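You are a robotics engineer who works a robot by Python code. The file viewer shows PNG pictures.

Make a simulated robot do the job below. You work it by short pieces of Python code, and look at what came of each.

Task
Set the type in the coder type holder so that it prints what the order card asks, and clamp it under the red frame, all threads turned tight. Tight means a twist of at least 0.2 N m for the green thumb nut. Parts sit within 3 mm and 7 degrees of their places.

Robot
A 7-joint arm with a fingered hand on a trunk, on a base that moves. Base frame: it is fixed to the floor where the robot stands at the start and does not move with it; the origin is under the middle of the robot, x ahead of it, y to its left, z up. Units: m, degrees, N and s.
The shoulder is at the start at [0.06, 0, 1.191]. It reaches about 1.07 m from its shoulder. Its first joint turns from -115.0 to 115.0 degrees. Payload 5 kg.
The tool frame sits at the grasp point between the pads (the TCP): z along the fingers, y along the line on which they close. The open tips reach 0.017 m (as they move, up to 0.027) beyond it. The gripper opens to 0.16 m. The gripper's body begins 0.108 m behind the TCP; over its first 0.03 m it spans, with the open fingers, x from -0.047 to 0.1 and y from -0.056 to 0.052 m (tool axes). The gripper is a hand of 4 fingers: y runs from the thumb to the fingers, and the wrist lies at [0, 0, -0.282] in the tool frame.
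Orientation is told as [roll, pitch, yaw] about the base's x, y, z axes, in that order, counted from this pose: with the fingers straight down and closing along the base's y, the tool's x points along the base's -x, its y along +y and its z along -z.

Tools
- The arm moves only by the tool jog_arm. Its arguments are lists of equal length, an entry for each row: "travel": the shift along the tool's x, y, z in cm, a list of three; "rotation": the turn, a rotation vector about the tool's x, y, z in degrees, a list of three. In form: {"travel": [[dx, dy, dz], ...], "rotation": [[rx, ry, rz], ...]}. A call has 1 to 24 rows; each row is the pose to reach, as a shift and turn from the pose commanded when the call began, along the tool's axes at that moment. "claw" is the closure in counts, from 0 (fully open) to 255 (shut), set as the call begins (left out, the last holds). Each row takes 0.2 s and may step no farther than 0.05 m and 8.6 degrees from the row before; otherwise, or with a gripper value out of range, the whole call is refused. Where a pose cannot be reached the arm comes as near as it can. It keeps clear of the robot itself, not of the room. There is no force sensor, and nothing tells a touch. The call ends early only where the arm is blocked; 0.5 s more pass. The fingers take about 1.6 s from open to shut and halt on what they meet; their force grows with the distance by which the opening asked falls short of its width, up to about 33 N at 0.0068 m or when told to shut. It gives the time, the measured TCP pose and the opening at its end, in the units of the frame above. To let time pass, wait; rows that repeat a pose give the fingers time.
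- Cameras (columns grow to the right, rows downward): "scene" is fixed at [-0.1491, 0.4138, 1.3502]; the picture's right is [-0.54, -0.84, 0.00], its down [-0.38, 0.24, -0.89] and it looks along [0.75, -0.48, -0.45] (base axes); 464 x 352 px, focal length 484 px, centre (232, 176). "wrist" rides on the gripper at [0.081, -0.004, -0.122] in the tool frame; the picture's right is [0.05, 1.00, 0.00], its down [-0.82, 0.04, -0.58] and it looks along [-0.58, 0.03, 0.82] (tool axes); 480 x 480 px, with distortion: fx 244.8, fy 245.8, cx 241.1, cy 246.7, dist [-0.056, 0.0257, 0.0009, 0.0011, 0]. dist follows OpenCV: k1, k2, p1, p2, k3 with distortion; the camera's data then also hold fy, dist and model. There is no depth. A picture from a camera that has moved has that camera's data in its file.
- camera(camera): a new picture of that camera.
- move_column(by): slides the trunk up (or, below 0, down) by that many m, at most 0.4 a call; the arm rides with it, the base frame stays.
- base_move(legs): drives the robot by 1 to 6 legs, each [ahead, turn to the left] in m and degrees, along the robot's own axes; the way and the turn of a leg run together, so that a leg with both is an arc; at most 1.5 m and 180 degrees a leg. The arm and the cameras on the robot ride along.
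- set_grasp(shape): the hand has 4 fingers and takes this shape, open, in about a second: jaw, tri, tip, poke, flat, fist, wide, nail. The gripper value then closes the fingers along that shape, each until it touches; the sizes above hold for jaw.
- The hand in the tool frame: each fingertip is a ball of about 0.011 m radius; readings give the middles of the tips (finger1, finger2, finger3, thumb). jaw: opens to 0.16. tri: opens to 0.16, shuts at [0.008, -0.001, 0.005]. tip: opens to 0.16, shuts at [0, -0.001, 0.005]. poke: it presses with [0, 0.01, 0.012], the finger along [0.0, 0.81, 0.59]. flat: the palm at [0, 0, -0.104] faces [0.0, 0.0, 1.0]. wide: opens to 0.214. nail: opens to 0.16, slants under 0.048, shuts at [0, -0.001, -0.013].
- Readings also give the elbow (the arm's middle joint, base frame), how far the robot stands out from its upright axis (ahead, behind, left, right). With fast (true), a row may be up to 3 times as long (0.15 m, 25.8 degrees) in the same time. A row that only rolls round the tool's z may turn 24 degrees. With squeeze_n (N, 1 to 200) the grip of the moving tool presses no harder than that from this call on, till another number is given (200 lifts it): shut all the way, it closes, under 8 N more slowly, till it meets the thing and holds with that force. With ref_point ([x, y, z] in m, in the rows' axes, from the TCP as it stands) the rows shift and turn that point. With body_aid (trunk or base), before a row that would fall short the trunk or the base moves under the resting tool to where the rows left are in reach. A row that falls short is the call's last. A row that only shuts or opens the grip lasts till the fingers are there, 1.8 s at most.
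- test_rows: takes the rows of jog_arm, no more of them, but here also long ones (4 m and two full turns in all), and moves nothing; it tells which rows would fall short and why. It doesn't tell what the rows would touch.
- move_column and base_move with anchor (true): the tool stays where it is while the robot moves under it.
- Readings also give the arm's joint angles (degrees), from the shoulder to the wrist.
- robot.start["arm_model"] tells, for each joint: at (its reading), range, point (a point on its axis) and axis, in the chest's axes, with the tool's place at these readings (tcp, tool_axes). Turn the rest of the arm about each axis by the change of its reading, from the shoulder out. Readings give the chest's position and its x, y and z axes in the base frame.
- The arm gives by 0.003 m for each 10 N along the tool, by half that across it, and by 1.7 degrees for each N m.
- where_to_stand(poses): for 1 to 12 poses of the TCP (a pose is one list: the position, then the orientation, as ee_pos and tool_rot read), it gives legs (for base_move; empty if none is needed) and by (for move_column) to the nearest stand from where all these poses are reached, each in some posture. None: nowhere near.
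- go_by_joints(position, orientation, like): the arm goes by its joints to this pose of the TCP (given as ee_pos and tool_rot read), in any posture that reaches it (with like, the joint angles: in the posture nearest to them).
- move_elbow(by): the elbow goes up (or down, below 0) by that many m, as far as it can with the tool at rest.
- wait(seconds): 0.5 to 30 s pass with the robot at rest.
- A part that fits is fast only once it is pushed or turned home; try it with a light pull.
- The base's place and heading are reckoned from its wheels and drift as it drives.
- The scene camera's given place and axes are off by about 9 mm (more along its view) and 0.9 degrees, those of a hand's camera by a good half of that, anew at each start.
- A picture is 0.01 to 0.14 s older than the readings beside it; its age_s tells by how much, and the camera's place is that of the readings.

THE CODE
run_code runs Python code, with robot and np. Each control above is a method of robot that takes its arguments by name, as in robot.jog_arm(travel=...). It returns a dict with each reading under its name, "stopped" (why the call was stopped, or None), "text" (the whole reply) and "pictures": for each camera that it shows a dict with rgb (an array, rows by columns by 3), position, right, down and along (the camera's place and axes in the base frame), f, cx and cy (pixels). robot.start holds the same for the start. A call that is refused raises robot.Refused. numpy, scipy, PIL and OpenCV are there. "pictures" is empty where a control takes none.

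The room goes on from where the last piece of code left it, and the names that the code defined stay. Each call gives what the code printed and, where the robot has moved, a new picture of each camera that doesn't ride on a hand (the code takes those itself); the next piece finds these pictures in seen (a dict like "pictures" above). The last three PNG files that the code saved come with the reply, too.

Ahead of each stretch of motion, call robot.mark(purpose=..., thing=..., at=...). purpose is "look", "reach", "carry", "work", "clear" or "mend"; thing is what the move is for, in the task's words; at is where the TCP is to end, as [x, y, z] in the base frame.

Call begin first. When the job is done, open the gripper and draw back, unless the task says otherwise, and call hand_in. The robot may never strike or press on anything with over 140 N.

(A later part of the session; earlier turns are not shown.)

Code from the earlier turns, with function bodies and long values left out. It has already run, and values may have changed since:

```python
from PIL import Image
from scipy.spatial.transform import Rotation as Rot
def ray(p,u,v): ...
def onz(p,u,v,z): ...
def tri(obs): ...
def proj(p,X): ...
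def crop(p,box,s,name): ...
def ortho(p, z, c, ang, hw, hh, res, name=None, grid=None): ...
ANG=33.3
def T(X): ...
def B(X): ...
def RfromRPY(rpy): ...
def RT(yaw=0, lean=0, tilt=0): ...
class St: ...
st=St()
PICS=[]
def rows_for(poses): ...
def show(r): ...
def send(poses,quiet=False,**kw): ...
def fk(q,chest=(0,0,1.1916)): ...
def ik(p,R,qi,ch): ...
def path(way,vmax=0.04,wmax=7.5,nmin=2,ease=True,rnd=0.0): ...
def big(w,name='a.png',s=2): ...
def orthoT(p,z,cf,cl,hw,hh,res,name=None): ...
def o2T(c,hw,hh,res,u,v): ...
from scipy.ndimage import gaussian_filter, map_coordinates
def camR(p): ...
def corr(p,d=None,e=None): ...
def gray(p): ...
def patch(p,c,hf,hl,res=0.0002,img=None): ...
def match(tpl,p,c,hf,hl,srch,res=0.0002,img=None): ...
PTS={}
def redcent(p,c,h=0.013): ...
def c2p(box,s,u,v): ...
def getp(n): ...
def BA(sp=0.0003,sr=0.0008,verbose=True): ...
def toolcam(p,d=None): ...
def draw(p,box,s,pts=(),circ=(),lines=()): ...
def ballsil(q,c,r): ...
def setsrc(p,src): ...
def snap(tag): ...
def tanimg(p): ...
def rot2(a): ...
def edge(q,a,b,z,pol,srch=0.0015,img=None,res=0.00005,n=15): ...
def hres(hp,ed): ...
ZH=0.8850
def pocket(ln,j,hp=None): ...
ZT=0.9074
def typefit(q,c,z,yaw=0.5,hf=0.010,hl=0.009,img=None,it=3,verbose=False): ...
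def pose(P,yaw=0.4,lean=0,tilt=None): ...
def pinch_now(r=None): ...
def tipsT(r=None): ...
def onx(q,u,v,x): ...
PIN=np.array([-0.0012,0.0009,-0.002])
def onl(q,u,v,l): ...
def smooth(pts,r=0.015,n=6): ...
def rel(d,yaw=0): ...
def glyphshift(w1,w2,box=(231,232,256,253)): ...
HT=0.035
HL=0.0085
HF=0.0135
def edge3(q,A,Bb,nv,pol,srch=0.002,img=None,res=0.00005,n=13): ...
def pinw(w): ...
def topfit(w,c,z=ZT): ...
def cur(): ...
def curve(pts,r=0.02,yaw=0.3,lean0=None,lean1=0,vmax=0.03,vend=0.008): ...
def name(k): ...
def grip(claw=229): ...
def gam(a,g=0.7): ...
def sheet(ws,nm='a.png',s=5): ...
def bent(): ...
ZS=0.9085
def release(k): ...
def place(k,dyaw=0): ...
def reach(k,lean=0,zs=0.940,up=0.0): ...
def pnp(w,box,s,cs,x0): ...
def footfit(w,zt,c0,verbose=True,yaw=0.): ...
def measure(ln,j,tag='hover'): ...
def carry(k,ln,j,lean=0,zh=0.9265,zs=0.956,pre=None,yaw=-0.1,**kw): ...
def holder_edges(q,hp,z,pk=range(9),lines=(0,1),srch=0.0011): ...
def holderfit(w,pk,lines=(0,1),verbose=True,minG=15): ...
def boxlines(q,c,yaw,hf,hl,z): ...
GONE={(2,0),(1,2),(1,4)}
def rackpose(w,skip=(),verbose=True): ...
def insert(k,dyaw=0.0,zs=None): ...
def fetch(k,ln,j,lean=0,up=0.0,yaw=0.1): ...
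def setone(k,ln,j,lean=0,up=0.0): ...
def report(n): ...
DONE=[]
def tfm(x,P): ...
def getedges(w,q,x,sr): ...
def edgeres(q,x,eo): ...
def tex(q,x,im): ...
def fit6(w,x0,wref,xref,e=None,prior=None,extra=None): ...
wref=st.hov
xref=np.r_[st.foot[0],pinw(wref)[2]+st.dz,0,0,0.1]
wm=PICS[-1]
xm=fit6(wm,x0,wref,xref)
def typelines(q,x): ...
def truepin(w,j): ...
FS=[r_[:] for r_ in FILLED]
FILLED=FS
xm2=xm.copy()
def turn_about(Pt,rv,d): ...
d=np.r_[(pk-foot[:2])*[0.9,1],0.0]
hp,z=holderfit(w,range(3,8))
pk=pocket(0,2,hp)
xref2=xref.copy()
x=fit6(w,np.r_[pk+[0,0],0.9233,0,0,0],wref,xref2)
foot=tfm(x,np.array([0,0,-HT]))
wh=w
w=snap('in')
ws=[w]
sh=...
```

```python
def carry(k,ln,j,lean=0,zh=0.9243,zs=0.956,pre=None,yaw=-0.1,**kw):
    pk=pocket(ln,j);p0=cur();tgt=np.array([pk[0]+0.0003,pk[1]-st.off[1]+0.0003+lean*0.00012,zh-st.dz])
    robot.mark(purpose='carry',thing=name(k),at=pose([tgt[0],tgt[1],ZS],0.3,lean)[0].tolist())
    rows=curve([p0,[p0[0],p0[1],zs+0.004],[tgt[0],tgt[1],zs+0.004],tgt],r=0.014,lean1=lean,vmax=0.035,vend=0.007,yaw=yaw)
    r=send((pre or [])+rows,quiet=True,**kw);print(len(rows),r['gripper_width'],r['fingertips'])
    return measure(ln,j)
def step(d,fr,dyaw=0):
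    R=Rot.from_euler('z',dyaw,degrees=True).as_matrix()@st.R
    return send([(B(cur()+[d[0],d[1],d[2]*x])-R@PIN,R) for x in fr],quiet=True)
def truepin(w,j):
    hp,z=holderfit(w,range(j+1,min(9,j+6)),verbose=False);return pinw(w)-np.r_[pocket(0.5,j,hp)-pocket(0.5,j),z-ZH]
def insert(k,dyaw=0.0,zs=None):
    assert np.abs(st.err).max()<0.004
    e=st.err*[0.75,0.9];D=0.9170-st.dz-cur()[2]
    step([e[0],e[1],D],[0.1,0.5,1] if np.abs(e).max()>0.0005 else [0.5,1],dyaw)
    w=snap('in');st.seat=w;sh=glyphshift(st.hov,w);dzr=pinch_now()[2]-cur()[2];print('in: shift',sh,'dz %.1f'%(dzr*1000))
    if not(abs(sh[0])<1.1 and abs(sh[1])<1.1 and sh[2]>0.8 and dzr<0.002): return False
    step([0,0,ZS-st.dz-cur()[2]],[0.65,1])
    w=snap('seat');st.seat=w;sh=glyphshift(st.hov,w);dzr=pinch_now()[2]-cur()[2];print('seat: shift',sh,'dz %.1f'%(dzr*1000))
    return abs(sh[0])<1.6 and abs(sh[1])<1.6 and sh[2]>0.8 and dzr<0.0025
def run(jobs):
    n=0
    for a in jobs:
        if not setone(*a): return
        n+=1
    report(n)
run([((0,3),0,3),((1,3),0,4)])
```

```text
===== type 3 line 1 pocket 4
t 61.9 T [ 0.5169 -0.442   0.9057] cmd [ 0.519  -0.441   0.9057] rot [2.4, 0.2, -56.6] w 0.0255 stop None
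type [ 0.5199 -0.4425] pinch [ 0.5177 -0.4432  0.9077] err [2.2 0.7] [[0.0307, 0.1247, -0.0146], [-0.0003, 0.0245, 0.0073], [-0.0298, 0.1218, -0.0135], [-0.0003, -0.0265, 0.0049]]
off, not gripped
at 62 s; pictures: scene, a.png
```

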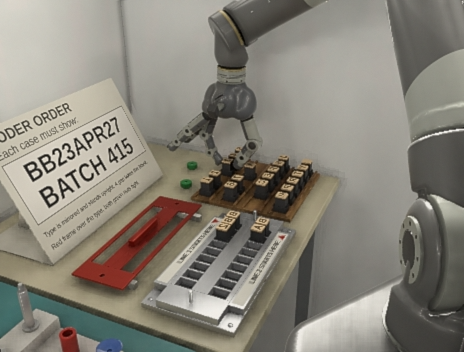

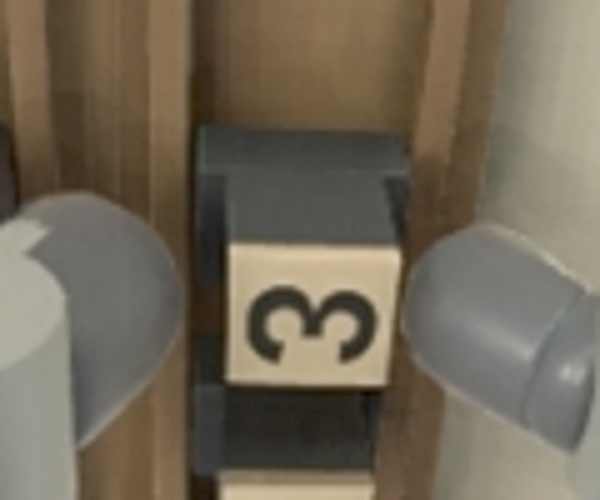

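```python
def look_at(k):
    c=PTS[('t',)+k];w=snap('at'+str(k));t=topfit(w,c);P=pinch_now();e=t-P[:2]+[0,st.lo];print('type',t,'pinch',P,'err',(e*1000).round(1))
    st.at=w;st.off=t-P[:2];return e
def reach(k,lean=0,zs=0.940,up=0.0,yaw=0.1):
    st.lo=0.006*np.sin(np.radians(lean))
    c=PTS[('t',)+k];tgt=np.array([c[0]+0.0002+(0.001 if k[0]==0 else 0),c[1]+st.lo,ZT+0.0003+up]);p0=cur()
    robot.mark(purpose='reach',thing=name(k),at=pose(tgt,0.3,lean)[0].tolist())
    r=send(curve([p0,[p0[0],p0[1],zs],[tgt[0],tgt[1],zs],tgt],r=0.012,lean1=lean,vmax=0.04,yaw=yaw,vend=0.007),quiet=True)
    return look_at(k)
RESUME=[False]
def fetch(k,ln,j,lean=0,up=0.0,yaw=0.1):
    e=look_at(k) if RESUME[0] else reach(k,lean,up=up,yaw=yaw);RESUME[0]=False
    if np.abs(e).max()>0.0032:
        print('off, not gripped');sheet([st.at]);return False
    if abs(e[0])>0.0013 or abs(e[1])>0.002:
        step([e[0]*.85,e[1]*.85,0],[1]);e=look_at(k)
        if np.abs(e).max()>0.002: print('off, not gripped');sheet([st.at]);return False
    P=rackpose(st.at,skip=[k]);z=cur()[2] if P is None or abs(P[2]-cur()[2])>0.0015 else P[2]
    st.grip=st.at;st.dz=ZT-z
    carry(k,ln,j,lean,pre=[(st.p.copy(),st.R.copy())],claw=230);GONE.add(k)
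    return True
RESUME[0]=True
run([((0,3),0,3),((1,3),0,4)])
```

```text
===== type 3 line 1 pocket 4
type [ 0.5199 -0.4425] pinch [ 0.5177 -0.4432  0.9077] err [2.2 0.6]
type [ 0.52   -0.4417] pinch [ 0.5197 -0.4412  0.907 ] err [ 0.2 -0.4]
rack 5 cam err mm [ 0.39 -0.1   0.6 ] deg [ 0.04 -0.03 -0.06] sd z 0.31 rms 2.56
15 0.0171 [[0.0303, 0.0947, 0.0032], [-0.0001, 0.0181, 0.0062], [-0.0297, 0.0964, 0.005], [-0.0002, -0.021, 0.0048]]
shift from grip (np.float64(-0.2), np.float64(0.2), 0.99)
foot [ 0.4117 -0.1685] yaw 0.4 w 27.5 g [28, 29, 36, 70] plate dl -0.55 yaw -0.9
holder 34 16 [ 0.3836 -0.1463  0.3148  0.8852] rms 0.084
pinch [ 0.412  -0.1681  0.9238] pocket [ 0.4116 -0.168 ] nominal [ 0.4108 -0.1689] err mm [-0.08  0.5 ]
in: shift (np.float64(0.0), np.float64(0.0), 1.0) dz 0.1
seat: shift (np.float64(0.0), np.float64(0.0), 1.0) dz 0.1
ok True
t 69.0 T [ 0.4109 -0.1658  0.9069] cmd [ 0.4103 -0.1665  0.9067] rot [2.4, 0.1, -56.1] w 0.026 stop None
rel shift (np.float64(-0.4), np.float64(-1.0), 0.99) top [ 0.4114 -0.1675]
===== type A line 1 pocket 5
type [ 0.4664 -0.4422] pinch [ 0.4664 -0.4417  0.9062] err [ 0.  -0.5]
rack 7 cam err mm [-0.23  0.21  0.37] deg [ 0.   -0.04  0.02] sd z 0.12 rms 2.22
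15 0.0182 [[0.029, 0.0949, 0.0035], [0.0003, 0.0171, 0.0063], [-0.0296, 0.095, 0.0029], [0.0003, -0.0205, 0.0022]]
shift from grip (np.float64(0.0), np.float64(0.6), 0.99)
foot [ 0.4113 -0.1469] yaw 0.9 w 27.0 g [27, 26, 56, 70] plate dl -0.68 yaw 1.2
holder 32 16 [ 0.3825 -0.1463  0.3632  0.8848] rms 0.069
pinch [ 0.4114 -0.1465  0.9221] pocket [ 0.4104 -0.1461] nominal [ 0.4107 -0.147 ] err mm [-0.91  0.81]
in: shift (np.float64(0.0), np.float64(0.0), 1.0) dz 0.7
seat: shift (np.float64(0.2), np.float64(0.2), 0.99) dz -1.4
ok True
t 79.3 T [ 0.4089 -0.1448  0.9043] cmd [ 0.4095 -0.1443  0.9057] rot [2.6, 0.0, -56.5] w 0.0271 stop None
rel shift (np.float64(0.2), np.float64(-0.2), 0.99) top [ 0.4112 -0.1464]
at 79 s; pictures: scene, b.png
```

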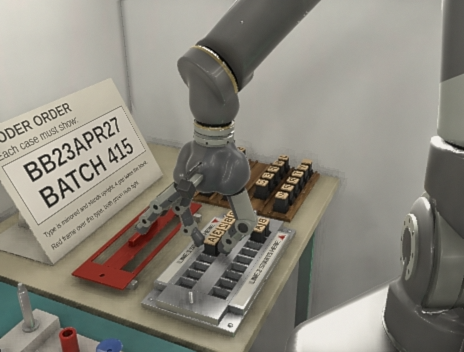

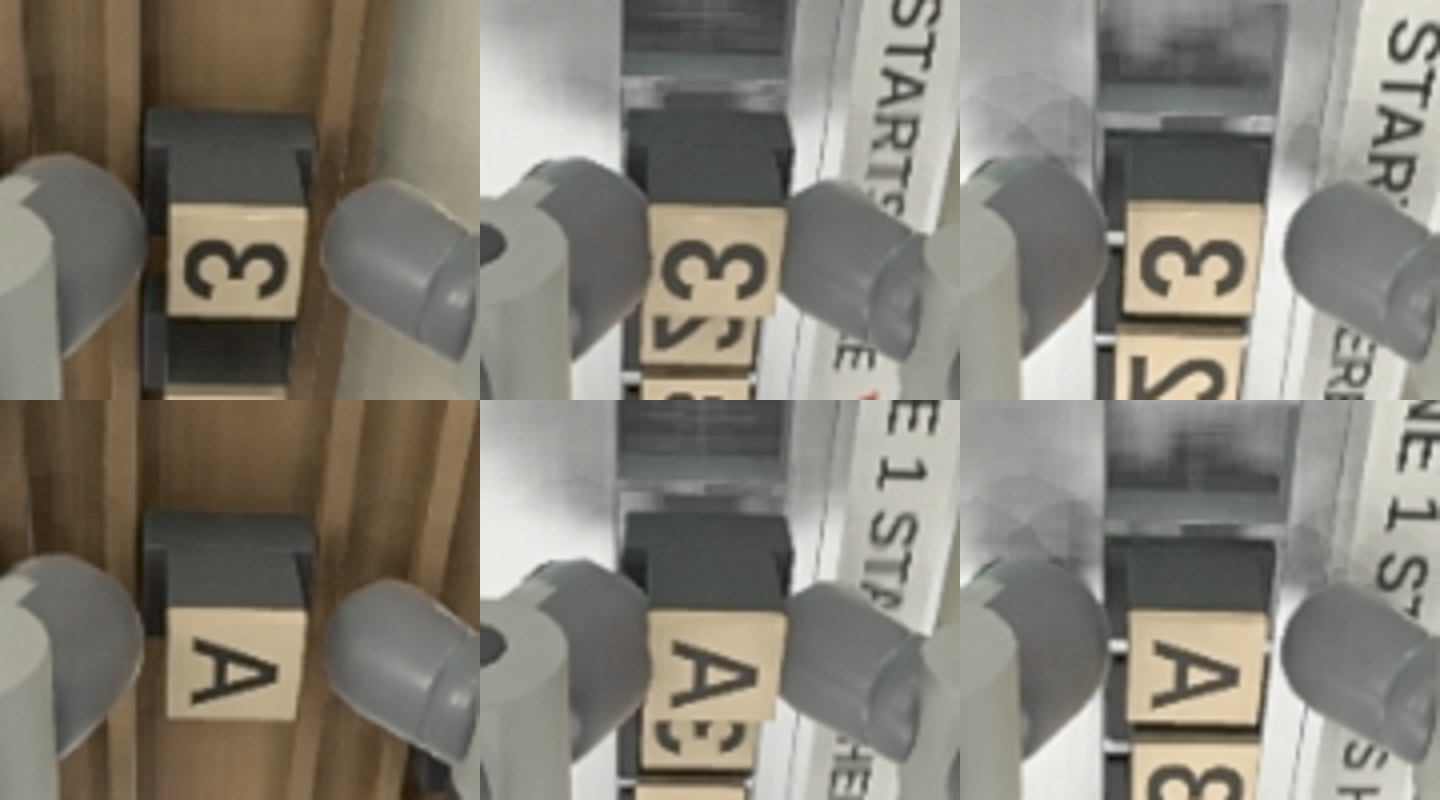

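```python
def carry(k,ln,j,lean=0,zh=0.9246,zs=0.956,pre=None,yaw=-0.1,**kw):
    pk=pocket(ln,j);p0=cur();tgt=np.array([pk[0]+0.0001,pk[1]-st.off[1]+0.0006+lean*0.00012,zh-st.dz])
    robot.mark(purpose='carry',thing=name(k),at=pose([tgt[0],tgt[1],ZS],0.3,lean)[0].tolist())
    rows=curve([p0,[p0[0],p0[1],zs+0.004],[tgt[0],tgt[1],zs+0.004],tgt],r=0.014,lean1=lean,vmax=0.035,vend=0.0085,yaw=yaw)
    r=send((pre or [])+rows,quiet=True,**kw);print(len(rows),r['gripper_width'],r['fingertips'],r['joint angles'])
    return measure(ln,j)
run([((3,3),1,2),((2,1),1,3,-8,0.0004)])
big(DONE[-1][0],'a.png')
```

```text
===== type T line 2 pocket 3
type [ 0.3582 -0.4436] pinch [ 0.3594 -0.4443  0.9061] err [-1.3  0.7]
rack 5 cam err mm [0.28 1.63 1.15] deg [-0.02  0.01 -0.02] sd z 0.27 rms 0.49
13 0.0168 [[0.0316, 0.0937, 0.0035], [-0.0001, 0.0167, 0.0056], [-0.0297, 0.0951, 0.0048], [-0.0004, -0.0211, 0.0047]] [53.3, -4.8, 56.5, 136.8, -5.8, 51.3, -49.2]
shift from grip (np.float64(1.4), np.float64(0.4), 0.97)
foot [ 0.354  -0.1917] yaw 1.1 w 27.0 g [29, 29, 52, 74] plate dl -0.33 yaw 0.8
holder 26 12 [ 0.3819 -0.1467  0.3466  0.8863] rms 0.103
pinch [ 0.3547 -0.1918  0.9257] pocket [ 0.3543 -0.1906] nominal [ 0.3553 -0.191 ] err mm [0.27 1.03]
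in: shift (np.float64(0.2), np.float64(0.0), 1.0) dz -0.6
seat: shift (np.float64(0.2), np.float64(0.2), 0.99) dz 1.0
ok True
t 89.3 T [ 0.3539 -0.1892  0.9069] cmd [ 0.3548 -0.189   0.9064] rot [2.6, 0.0, -56.5] w 0.0273 stop None
rel shift (np.float64(0.0), np.float64(0.6), 0.99) top [ 0.3568 -0.1914]
===== type C line 2 pocket 4
type [ 0.4112 -0.3753] pinch [ 0.4119 -0.3768  0.9076] err [-0.8  0.7]
rack 6 cam err mm [0.87 0.78 0.46] deg [ 0.04 -0.08  0.02] sd z 0.23 rms 1.64
12 0.0182 [[0.0297, 0.0947, 0.0035], [0.0001, 0.0169, 0.0052], [-0.0295, 0.0943, 0.0038], [-0.0003, -0.0207, 0.0031]] [59.6, -2.5, 60.9, 135.6, -1.2, 56.8, -57.0]
shift from grip (np.float64(1.0), np.float64(1.0), 0.91)
foot [ 0.352  -0.1665] yaw 0.4 w 25.8 g [23, 22, 39, 24] plate dl -2.95 yaw 0.4
holder 35 18 [ 0.381  -0.147   0.2441  0.8842] rms 0.065
pinch [ 0.354  -0.1704  0.9249] pocket [ 0.3532 -0.169 ] nominal [ 0.3552 -0.1691] err mm [ 1.24 -2.46]
check needed
at 96 s; pictures: scene, b.png, a.png
```

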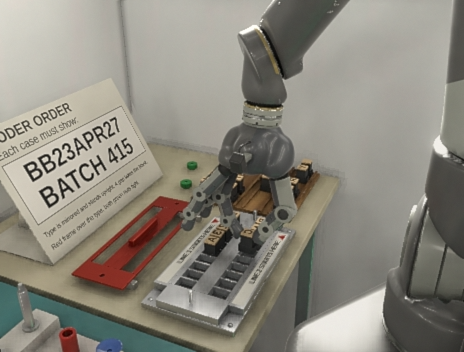

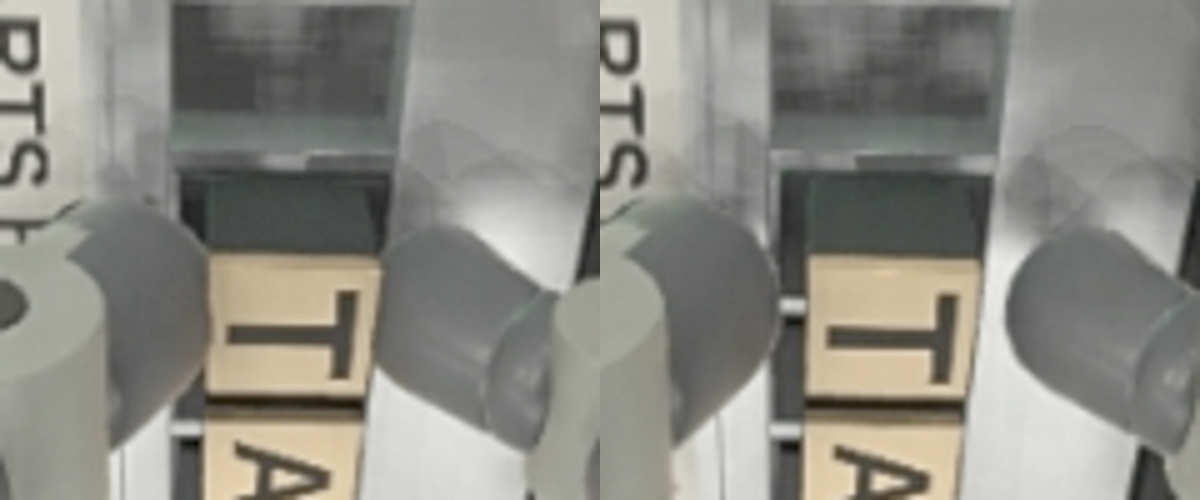

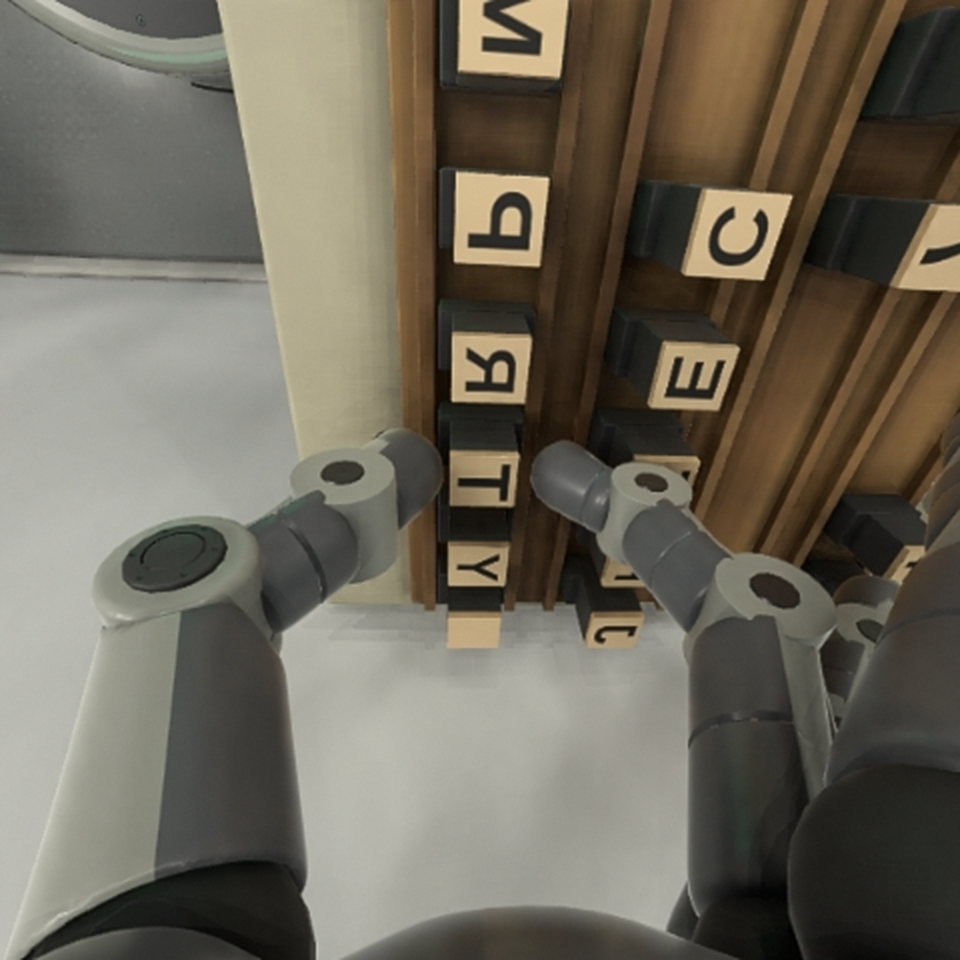

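```python
w=st.hov;q=corr(w);hp,z=holderfit(w,range(4,9));P=pinw(w)
a=draw(st.at,(205,180,290,270),8);b=draw(w,(205,180,290,270),8,lines=[boxlines(q,pocket(1,j,hp),hp[2],hp[5],hp[6],z) for j in (4,)])
Image.fromarray(gam(np.hstack([a,b]),0.55)).save('a.png');big(w,'b.png')
```

```text
holder 35 18 [ 0.381  -0.147   0.2441  0.8842] rms 0.065
at 96 s; pictures: a.png, b.png
```

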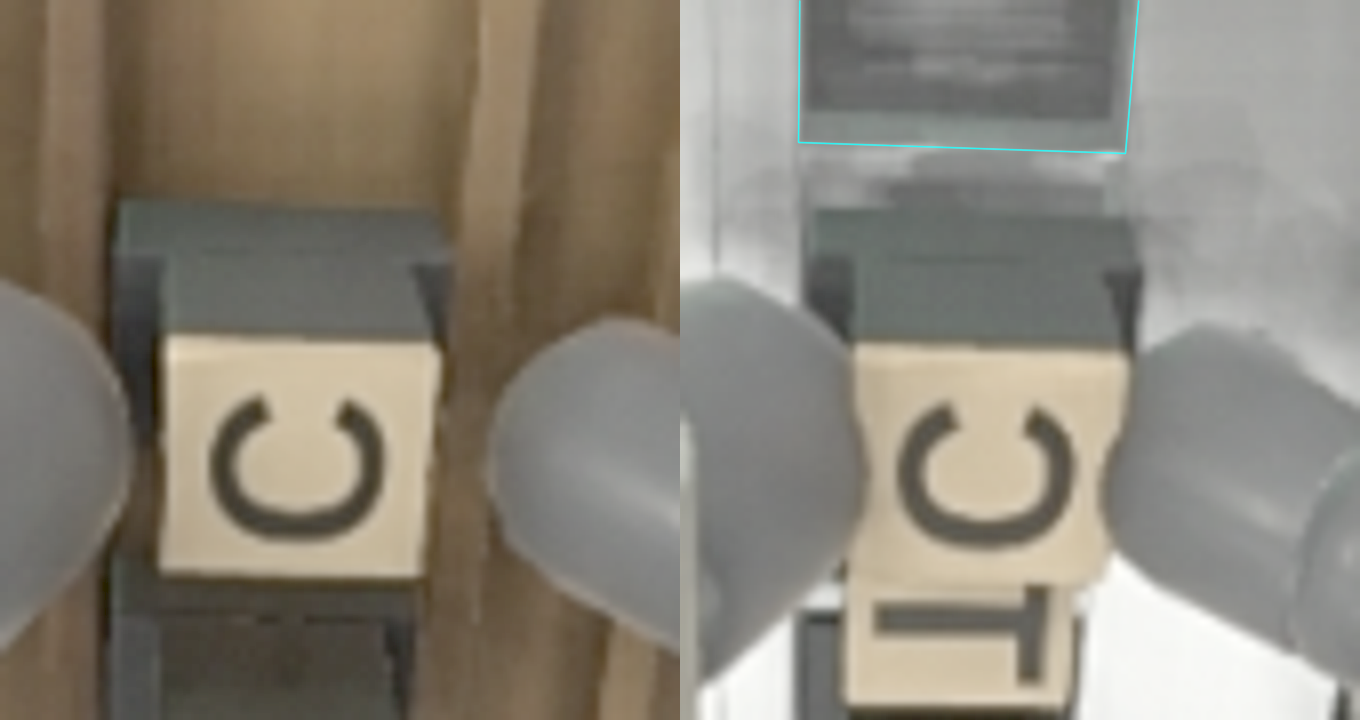

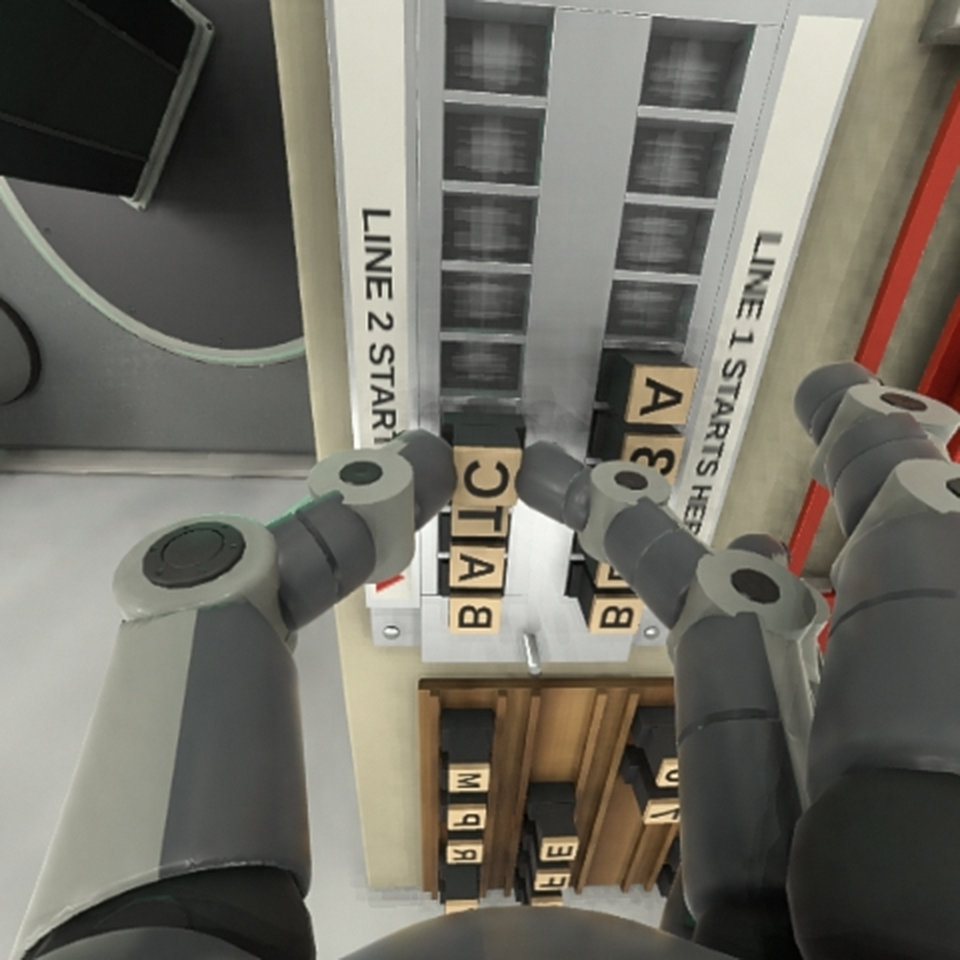

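```python
def footfit(w,zt,c0,verbose=True,yaw=0.):
    q=corr(w);c=np.array(c0[:2],float);zb=zt-HT
    uv=proj(q,B(np.array([[c[0]+a,c[1]+HL,zt-b] for a in (-.005,0,.005) for b in (.012,.017,.022)])))
    dk=np.median(map_coordinates(gray(w),[uv[:,1],uv[:,0]],order=1))
    im=np.minimum(gray(w),dk+32)
    for it in range(4):
        Rm=rot2(yaw);sr=0.002 if it==0 else 0.001
        P=lambda a,b,z:np.r_[c+Rm@[a,b],z];nf=np.r_[Rm[:,0],0];nl=np.r_[Rm[:,1],0]
        a=edge3(q,P(-0.012,HL,zb),P(-0.001,HL,zb),nl,1,sr,im);b=edge3(q,P(0.001,HL,zb),P(0.012,HL,zb),nl,1,sr,im)
        c=c+nl[:2]*(a[0]+b[0])/2
        L=edge3(q,P(-HF,HL,zb+.002),P(-HF,HL,zb+.009),-nf,1,sr,im);R_=edge3(q,P(HF,HL,zb+.002),P(HF,HL,zb+.009),nf,1,sr,im)
        c=c+nf[:2]*(R_[0]-L[0])/2
        c=c+nl[:2]*HL;yaw+=np.degrees((b[0]-a[0])/0.013);c=c-rot2(yaw)[:,1]*HL
    red=w['rgb'][...,0].astype(np.float32);Rm=rot2(yaw)
    pa=edge3(q,P(-0.008,HL,zt-.0032),P(-0.0005,HL,zt-.0032),nl,-1,0.003,red);pb=edge3(q,P(0.0005,HL,zt-.0032),P(0.008,HL,zt-.0032),nl,-1,0.003,red)
    py=yaw+np.degrees((pb[0]-pa[0])/0.0085)
    if verbose: print('foot',c,'yaw %.1f'%yaw,'w %.1f'%((2*HF+L[0]+R_[0])*1000),'g',[round(x[1]) for x in (a,b,L,R_)],'plate dl %.2f yaw %.1f'%((pa[0]+pb[0])*500,py))
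    return c,yaw,2*HF+L[0]+R_[0],(pa[0]+pb[0])/2,py
for n in (9,15,19): footfit(PICS[n],pinw(PICS[n])[2],pinw(PICS[n]))
def finish(k,ln,j):
    c,yw,wd,pl,py=st.foot;y=0.6*(yw-0.6)+0.4*(py+0.3)
    if not(abs(wd-0.0268)<0.0009 and -0.0011<pl<0.0005 and abs(y)<3 and np.abs(st.err).max()<0.003):
        print('check needed');sheet([st.at,st.hov]);return False
    d=0.27-y;ok=place(k,d if abs(d)>0.6 else 0)
    if ok: FILLED[ln][j]=1;DONE.append((st.at,st.hov,st.rel))
    return ok
def setone(k,ln,j,lean=0,up=0.0,yaw=0.1):
    print('=====',name(k),'line',ln+1,'pocket',j+1)
    return fetch(k,ln,j,lean,up,yaw) and finish(k,ln,j)
measure(1,3);finish((2,1),1,3)
```

```text
foot [ 0.3554 -0.2354] yaw 0.2 w 26.9 g [36, 37, 51, 46] plate dl -0.28 yaw -0.8
foot [ 0.3546 -0.212 ] yaw 1.5 w 26.5 g [28, 24, 48, 53] plate dl -0.20 yaw 0.2
foot [ 0.4103 -0.2323] yaw 0.4 w 26.6 g [51, 37, 36, 42] plate dl 0.05 yaw -0.2
shift from grip (np.float64(1.0), np.float64(1.0), 0.91)
foot [ 0.3535 -0.1695] yaw 0.2 w 28.4 g [25, 16, 28, 28] plate dl -0.15 yaw -0.5
holder 35 18 [ 0.381  -0.147   0.2422  0.8842] rms 0.064
pinch [ 0.354  -0.1704  0.9249] pocket [ 0.3533 -0.169 ] nominal [ 0.3552 -0.1691] err mm [-0.22  0.46]
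check needed
at 96 s; pictures: a.png
```

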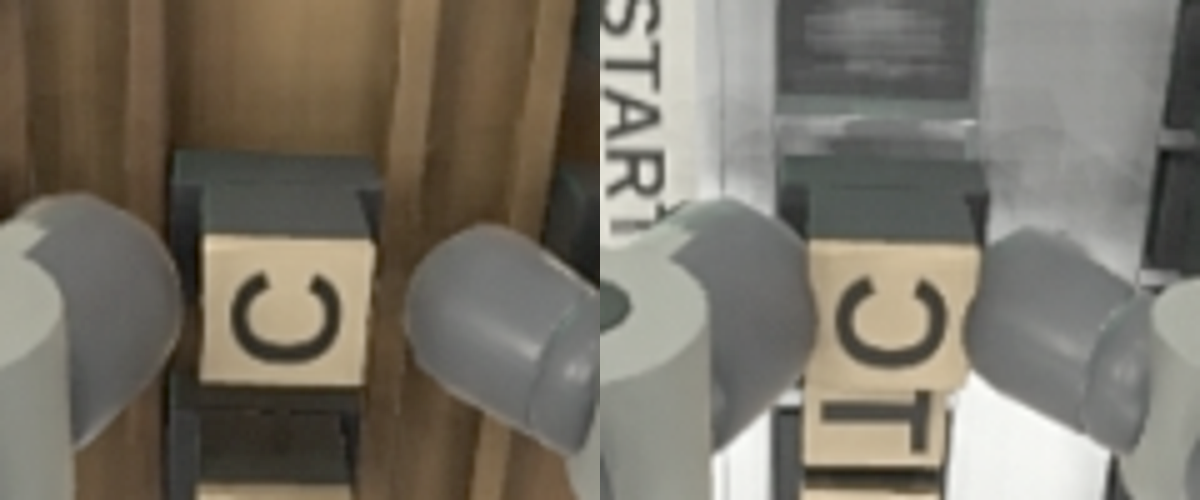

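```python
w=st.hov;zt=pinw(w)[2]+st.dz
x=pnp(w,(205,180),8,dict(bl=(135,207),br=(445,216),sl=(127,256),sr=(463,267),pl=(174,342),pr=(450,350)),np.r_[0.3535,-0.1695,zt]);ft=tfm(x,np.array([0,0,-HT]));print(ft)
st.err[0]=0.3533-0.5*(ft[0]+0.3535);print(st.err)
if abs(st.err[0])<0.001 and place((2,1),0): FILLED[1][3]=1;DONE.append((st.at,st.hov,st.rel))
```

```text
[ 0.3539 -0.1692  0.9246 -0.2471  0.0936  0.2424] 1.4089182026987146
[ 0.3539 -0.1693  0.8896]
[-0.0004  0.0005]
in: shift (np.float64(0.0), np.float64(0.0), 1.0) dz -0.1
seat: shift (np.float64(0.0), np.float64(0.0), 0.99) dz 0.2
ok True
t 98.3 T [ 0.3545 -0.1697  0.9074] cmd [ 0.3542 -0.1691  0.9072] rot [2.7, 8.2, -56.1] w 0.0275 stop None
rel shift (np.float64(0.4), np.float64(-0.2), 0.99) top [ 0.3553 -0.1704]
at 98 s; pictures: scene, b.png
```

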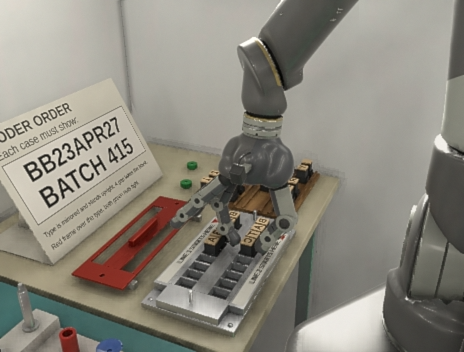

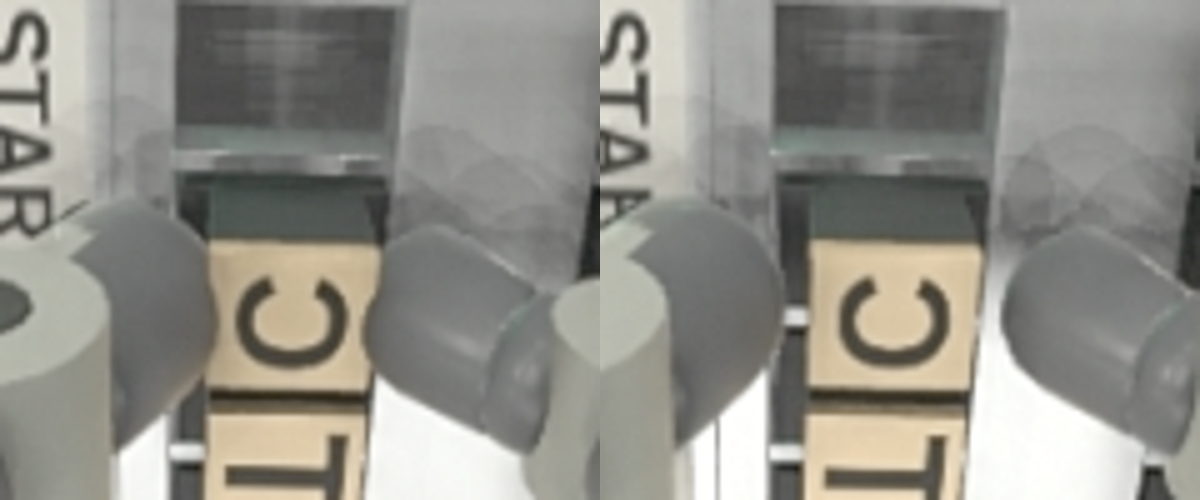

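```python
if setone((2,4),1,4,8,0.0003):
    report(1)
    print('===== blank');fetch((3,5),1,5,10,0.0008)
    Image.fromarray(gam(np.hstack([draw(st.at,(195,175,300,275),7),draw(st.hov,(195,175,300,275),7)]),0.6)).save('a.png');big(st.at,'c.png')
```

```text
===== type H line 2 pocket 5
type [ 0.4125 -0.4766] pinch [ 0.4129 -0.4753  0.9086] err [-0.4 -0.5]
rack 4 cam err mm [ 0.06  0.01 -0.31] deg [-0.01 -0.04 -0.03] sd z 0.23 rms 0.30
15 0.019 [[0.03, 0.0938, 0.0033], [0.0003, 0.0175, 0.0046], [-0.0308, 0.0975, 0.0034], [-0.0004, -0.0212, 0.0026]] [34.9, -11.6, 50.8, 141.6, -9.1, 47.8, -32.4]
shift from grip (np.float64(0.4), np.float64(0.8), 0.93)
foot [ 0.3539 -0.1454] yaw -0.7 w 27.0 g [43, 43, 50, 43] plate dl -0.38 yaw -1.7
holder 30 16 [ 0.3823 -0.1464  0.3933  0.8864] rms 0.106
pinch [ 0.3545 -0.144   0.9266] pocket [ 0.3544 -0.1466] nominal [ 0.3551 -0.1472] err mm [ 0.53 -1.24]
in: shift (np.float64(0.0), np.float64(0.0), 1.0) dz -0.5
seat: shift (np.float64(0.0), np.float64(0.0), 0.99) dz -1.0
ok True
t 108.7 T [ 0.355  -0.1436  0.9063] cmd [ 0.3547 -0.1446  0.9072] rot [2.5, -7.9, -55.6] w 0.0258 stop None
rel shift (np.float64(-0.4), np.float64(0.0), 0.98) top [ 0.357  -0.1456]
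===== blank
type [ 0.3583 -0.5107] pinch [ 0.3572 -0.5096  0.908 ] err [ 1.1 -0. ]
few glyphs 2
17 0.0176 [[0.0308, 0.0935, 0.005], [-0.0004, 0.0174, 0.0052], [-0.0304, 0.0972, 0.0035], [0.0003, -0.0204, 0.0032]] [24.5, -11.1, 46.6, 142.5, -14.2, 47.7, -22.2]
shift from grip (np.float64(-8.0), np.float64(-1.4), 0.78)
foot [ 0.3557 -0.1255] yaw -1.1 w 27.2 g [41, 44, 35, 47] plate dl -0.50 yaw 0.9
holder 24 12 [ 0.3832 -0.1468  0.2727  0.8845] rms 0.109
pinch [ 0.3562 -0.1237  0.9236] pocket [ 0.3553 -0.1251] nominal [ 0.355  -0.1253] err mm [-0.44  0.41]
at 116 s; pictures: scene, b.png, a.png, c.png
```

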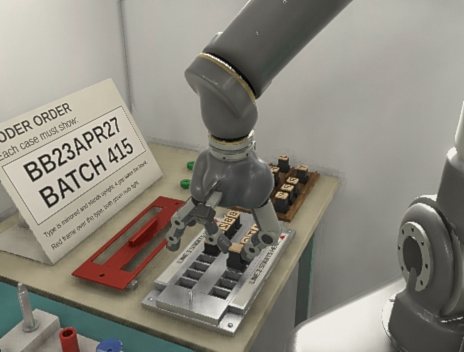

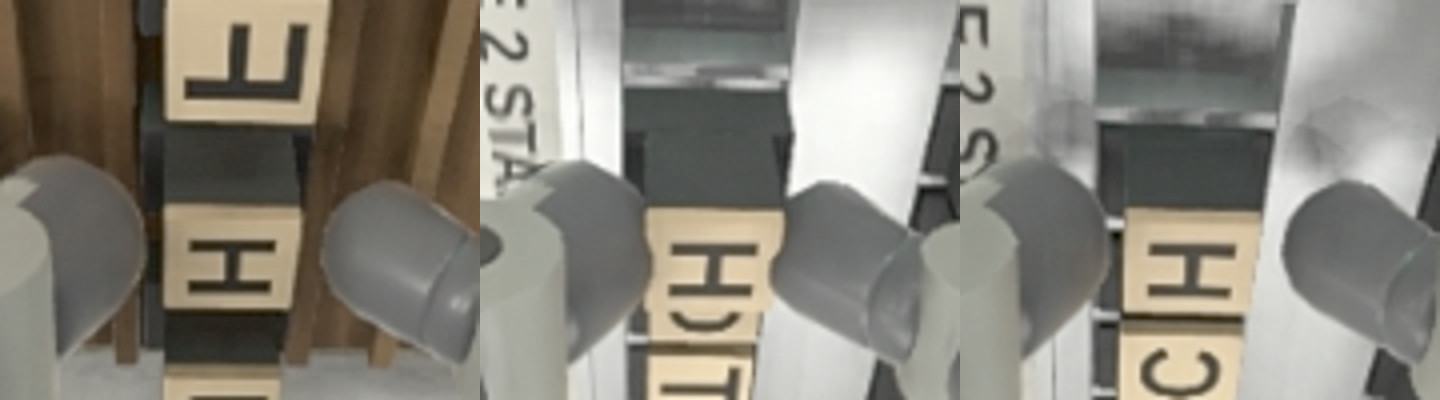

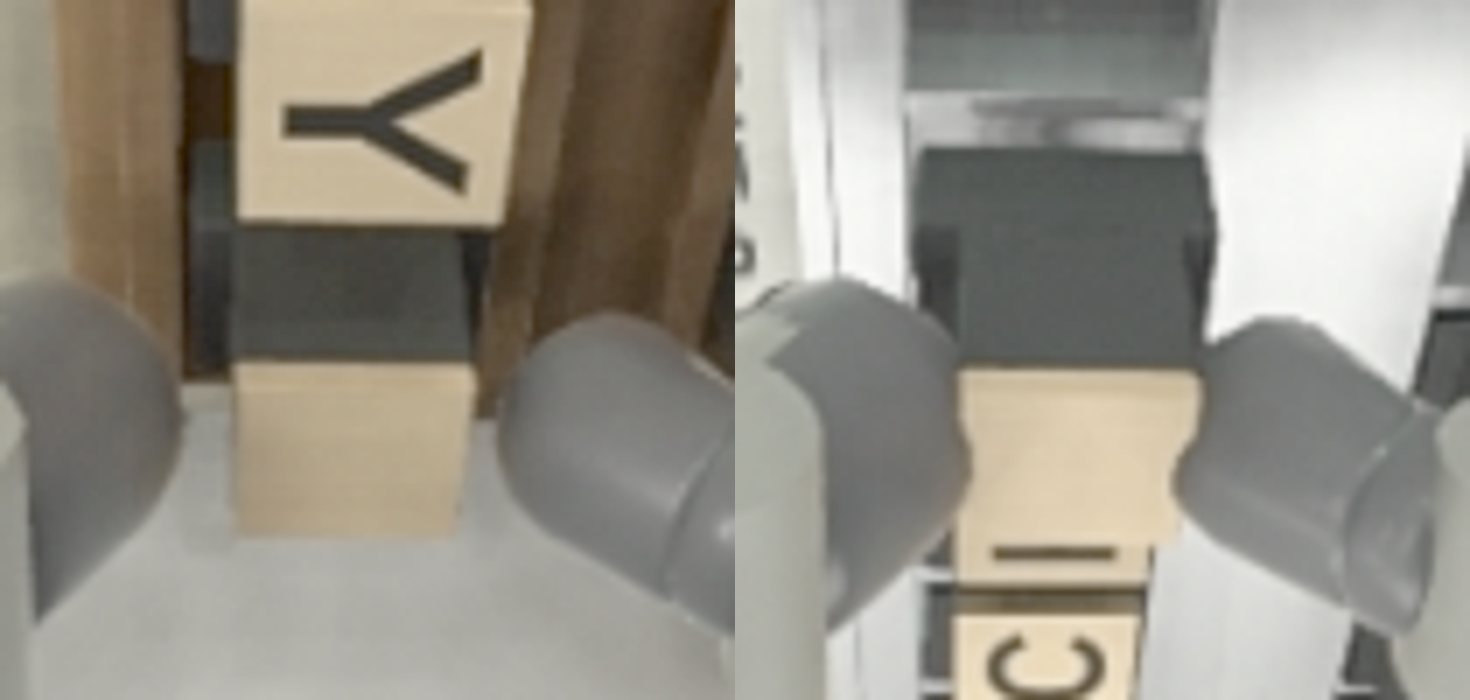

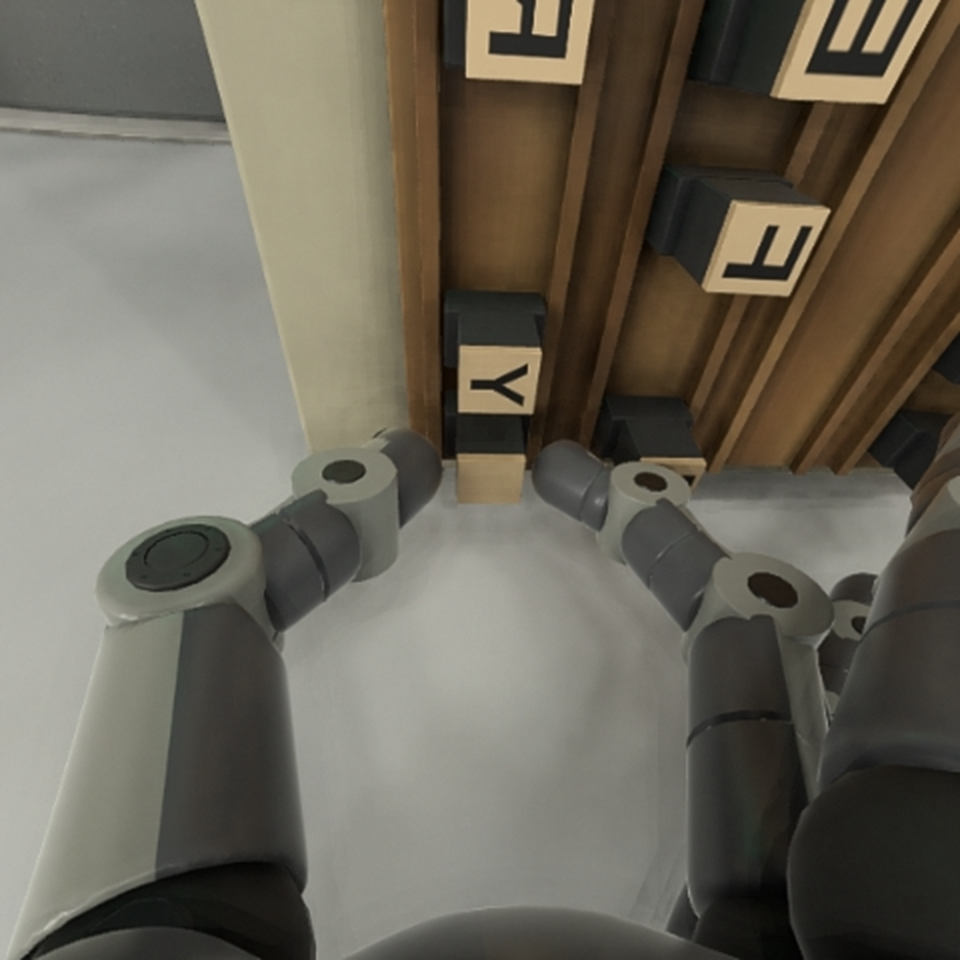

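```python
_gs=glyphshift
def glyphshift(w1,w2,box=None): return _gs(w1,w2,GB[0] if box is None else box)
GB=[(225,216,264,233)]
ok=finish((3,5),1,5);GB[0]=(231,232,256,253)
for P,ln in [([0.3548,-0.0595,0.96],10),([0.3548,-0.0595,0.9085],10),([0.3548,-0.0815,0.9085],0)]:
    tr,ro=rows_for([pose(P,2,ln)]);print(robot.test_rows(travel=tr,rotation=ro)['text'].split('\n')[0])
if ok: run([((0,4),1,6),((0,0),1,7)]);report(3)
```

```text
in: shift (np.float64(0.0), np.float64(0.0), 0.99) dz 0.2
seat: shift (np.float64(0.4), np.float64(0.2), 0.98) dz -0.4
ok True
t 119.2 T [ 0.3536 -0.1202  0.9067] cmd [ 0.3539 -0.1213  0.9074] rot [2.6, -9.8, -56.5] w 0.0275 stop None
rel shift (np.float64(-1.8), np.float64(1.6), 0.88) top [ 0.3561 -0.1241]
every row is in reach
every row is in reach
every row is in reach
===== type 4 line 2 pocket 7
type [ 0.5204 -0.4751] pinch [ 0.5194 -0.4754  0.9059] err [0.9 0.3]
few glyphs 1
17 0.0178 [[0.0299, 0.0975, 0.0039], [-0.0001, 0.0169, 0.0062], [-0.0309, 0.0944, 0.0047], [0.0004, -0.021, 0.0046]] [29.7, -11.0, 46.5, 141.7, -1.1, 51.7, -39.1]
shift from grip (np.float64(-2.6), np.float64(0.0), 0.99)
foot [ 0.3532 -0.1032] yaw -0.2 w 26.8 g [26, 29, 50, 48] plate dl -0.45 yaw -1.6
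holder 15 8 [ 0.3818 -0.1471  0.3796  0.886 ] rms 0.055
pinch [ 0.3539 -0.1028  0.9245] pocket [ 0.3537 -0.1035] nominal [ 0.3549 -0.1035] err mm [ 0.51 -0.25]
in: shift (np.float64(0.0), np.float64(0.0), 1.0) dz -1.3
seat: shift (np.float64(0.0), np.float64(0.0), 1.0) dz 0.2
ok True
t 130.4 T [ 0.3518 -0.1014  0.9068] cmd [ 0.3545 -0.1022  0.9068] rot [2.4, 0.1, -55.7] w 0.0279 stop None
rel shift (np.float64(0.6), np.float64(-0.8), 0.99) top [ 0.3541 -0.1028]
===== type 1 line 2 pocket 8
type [ 0.5198 -0.3399] pinch [ 0.5208 -0.3404  0.9072] err [-1.   0.5]
few glyphs 1
14 0.0179 [[0.0303, 0.0949, 0.004], [0.0001, 0.0184, 0.0059], [-0.0303, 0.1076, -0.0003], [-0.0001, -0.0209, 0.0028]] [25.3, -11.8, 45.9, 142.1, -0.9, 52.0, -35.8]
shift from grip (np.float64(1.8), np.float64(0.4), 0.97)
foot [ 0.3525 -0.0817] yaw 1.5 w 26.7 g [23, 22, 43, 49] plate dl 0.25 yaw 0.9
holder 8 4 [ 0.3802 -0.146   0.2004  0.8854] rms 0.111
pinch [ 0.3529 -0.0815  0.9259] pocket [ 0.3521 -0.0805] nominal [ 0.3548 -0.0816] err mm [-0.35  1.22]
in: shift (np.float64(0.0), np.float64(0.0), 1.0) dz 0.1
seat: shift (np.float64(0.0), np.float64(0.0), 0.99) dz -0.7
ok True
t 140.6 T [ 0.3522 -0.0781  0.906 ] cmd [ 0.3538 -0.0792  0.9068] rot [2.4, 0.1, -57.3] w 0.0276 stop None
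rel shift (np.float64(-0.2), np.float64(0.8), 0.98) top [ 0.353  -0.0795]
at 141 s; pictures: scene, b.png
```

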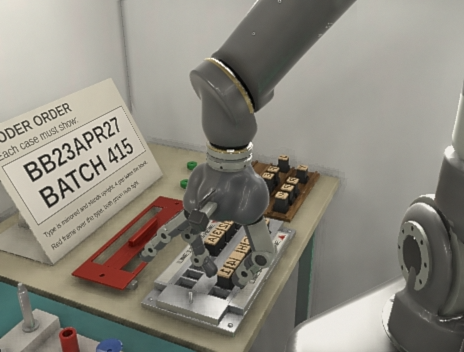

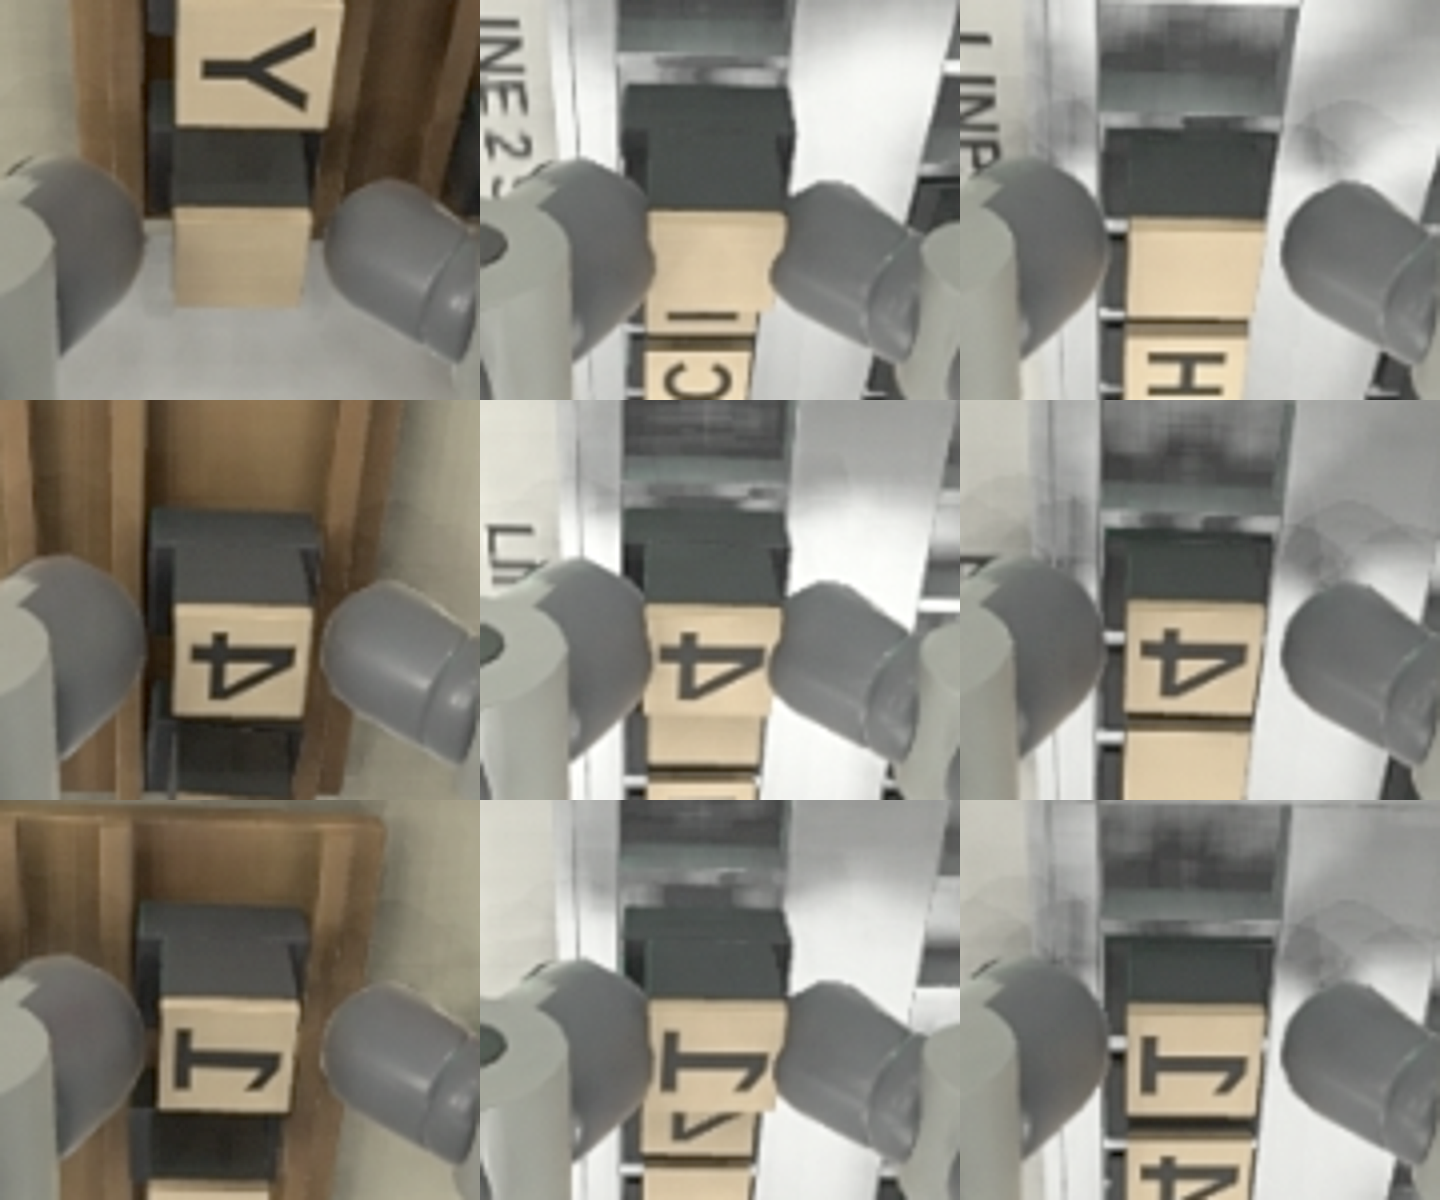

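```python
w=st.rel;hp,z=holderfit(w,range(7,9));q=corr(w)
c=hp[:2]+rot2(hp[2])@[0,0.11]
ortho(q,z,B([c[0],c[1],0]),ANG+hp[2],0.05,0.09,0.0002,'a.png')
big(w,'b.png')
w4=DONE[-2][0];print(w4['tag']);orthoT(corr(w4),ZT,0.519,-0.497,0.04,0.025,0.00007,'c.png')
```

```text
holder 9 6 [ 0.3809 -0.1452  0.1645  0.8847] rms 0.086
at(0, 4)
at 141 s; pictures: a.png, b.png, c.png
```

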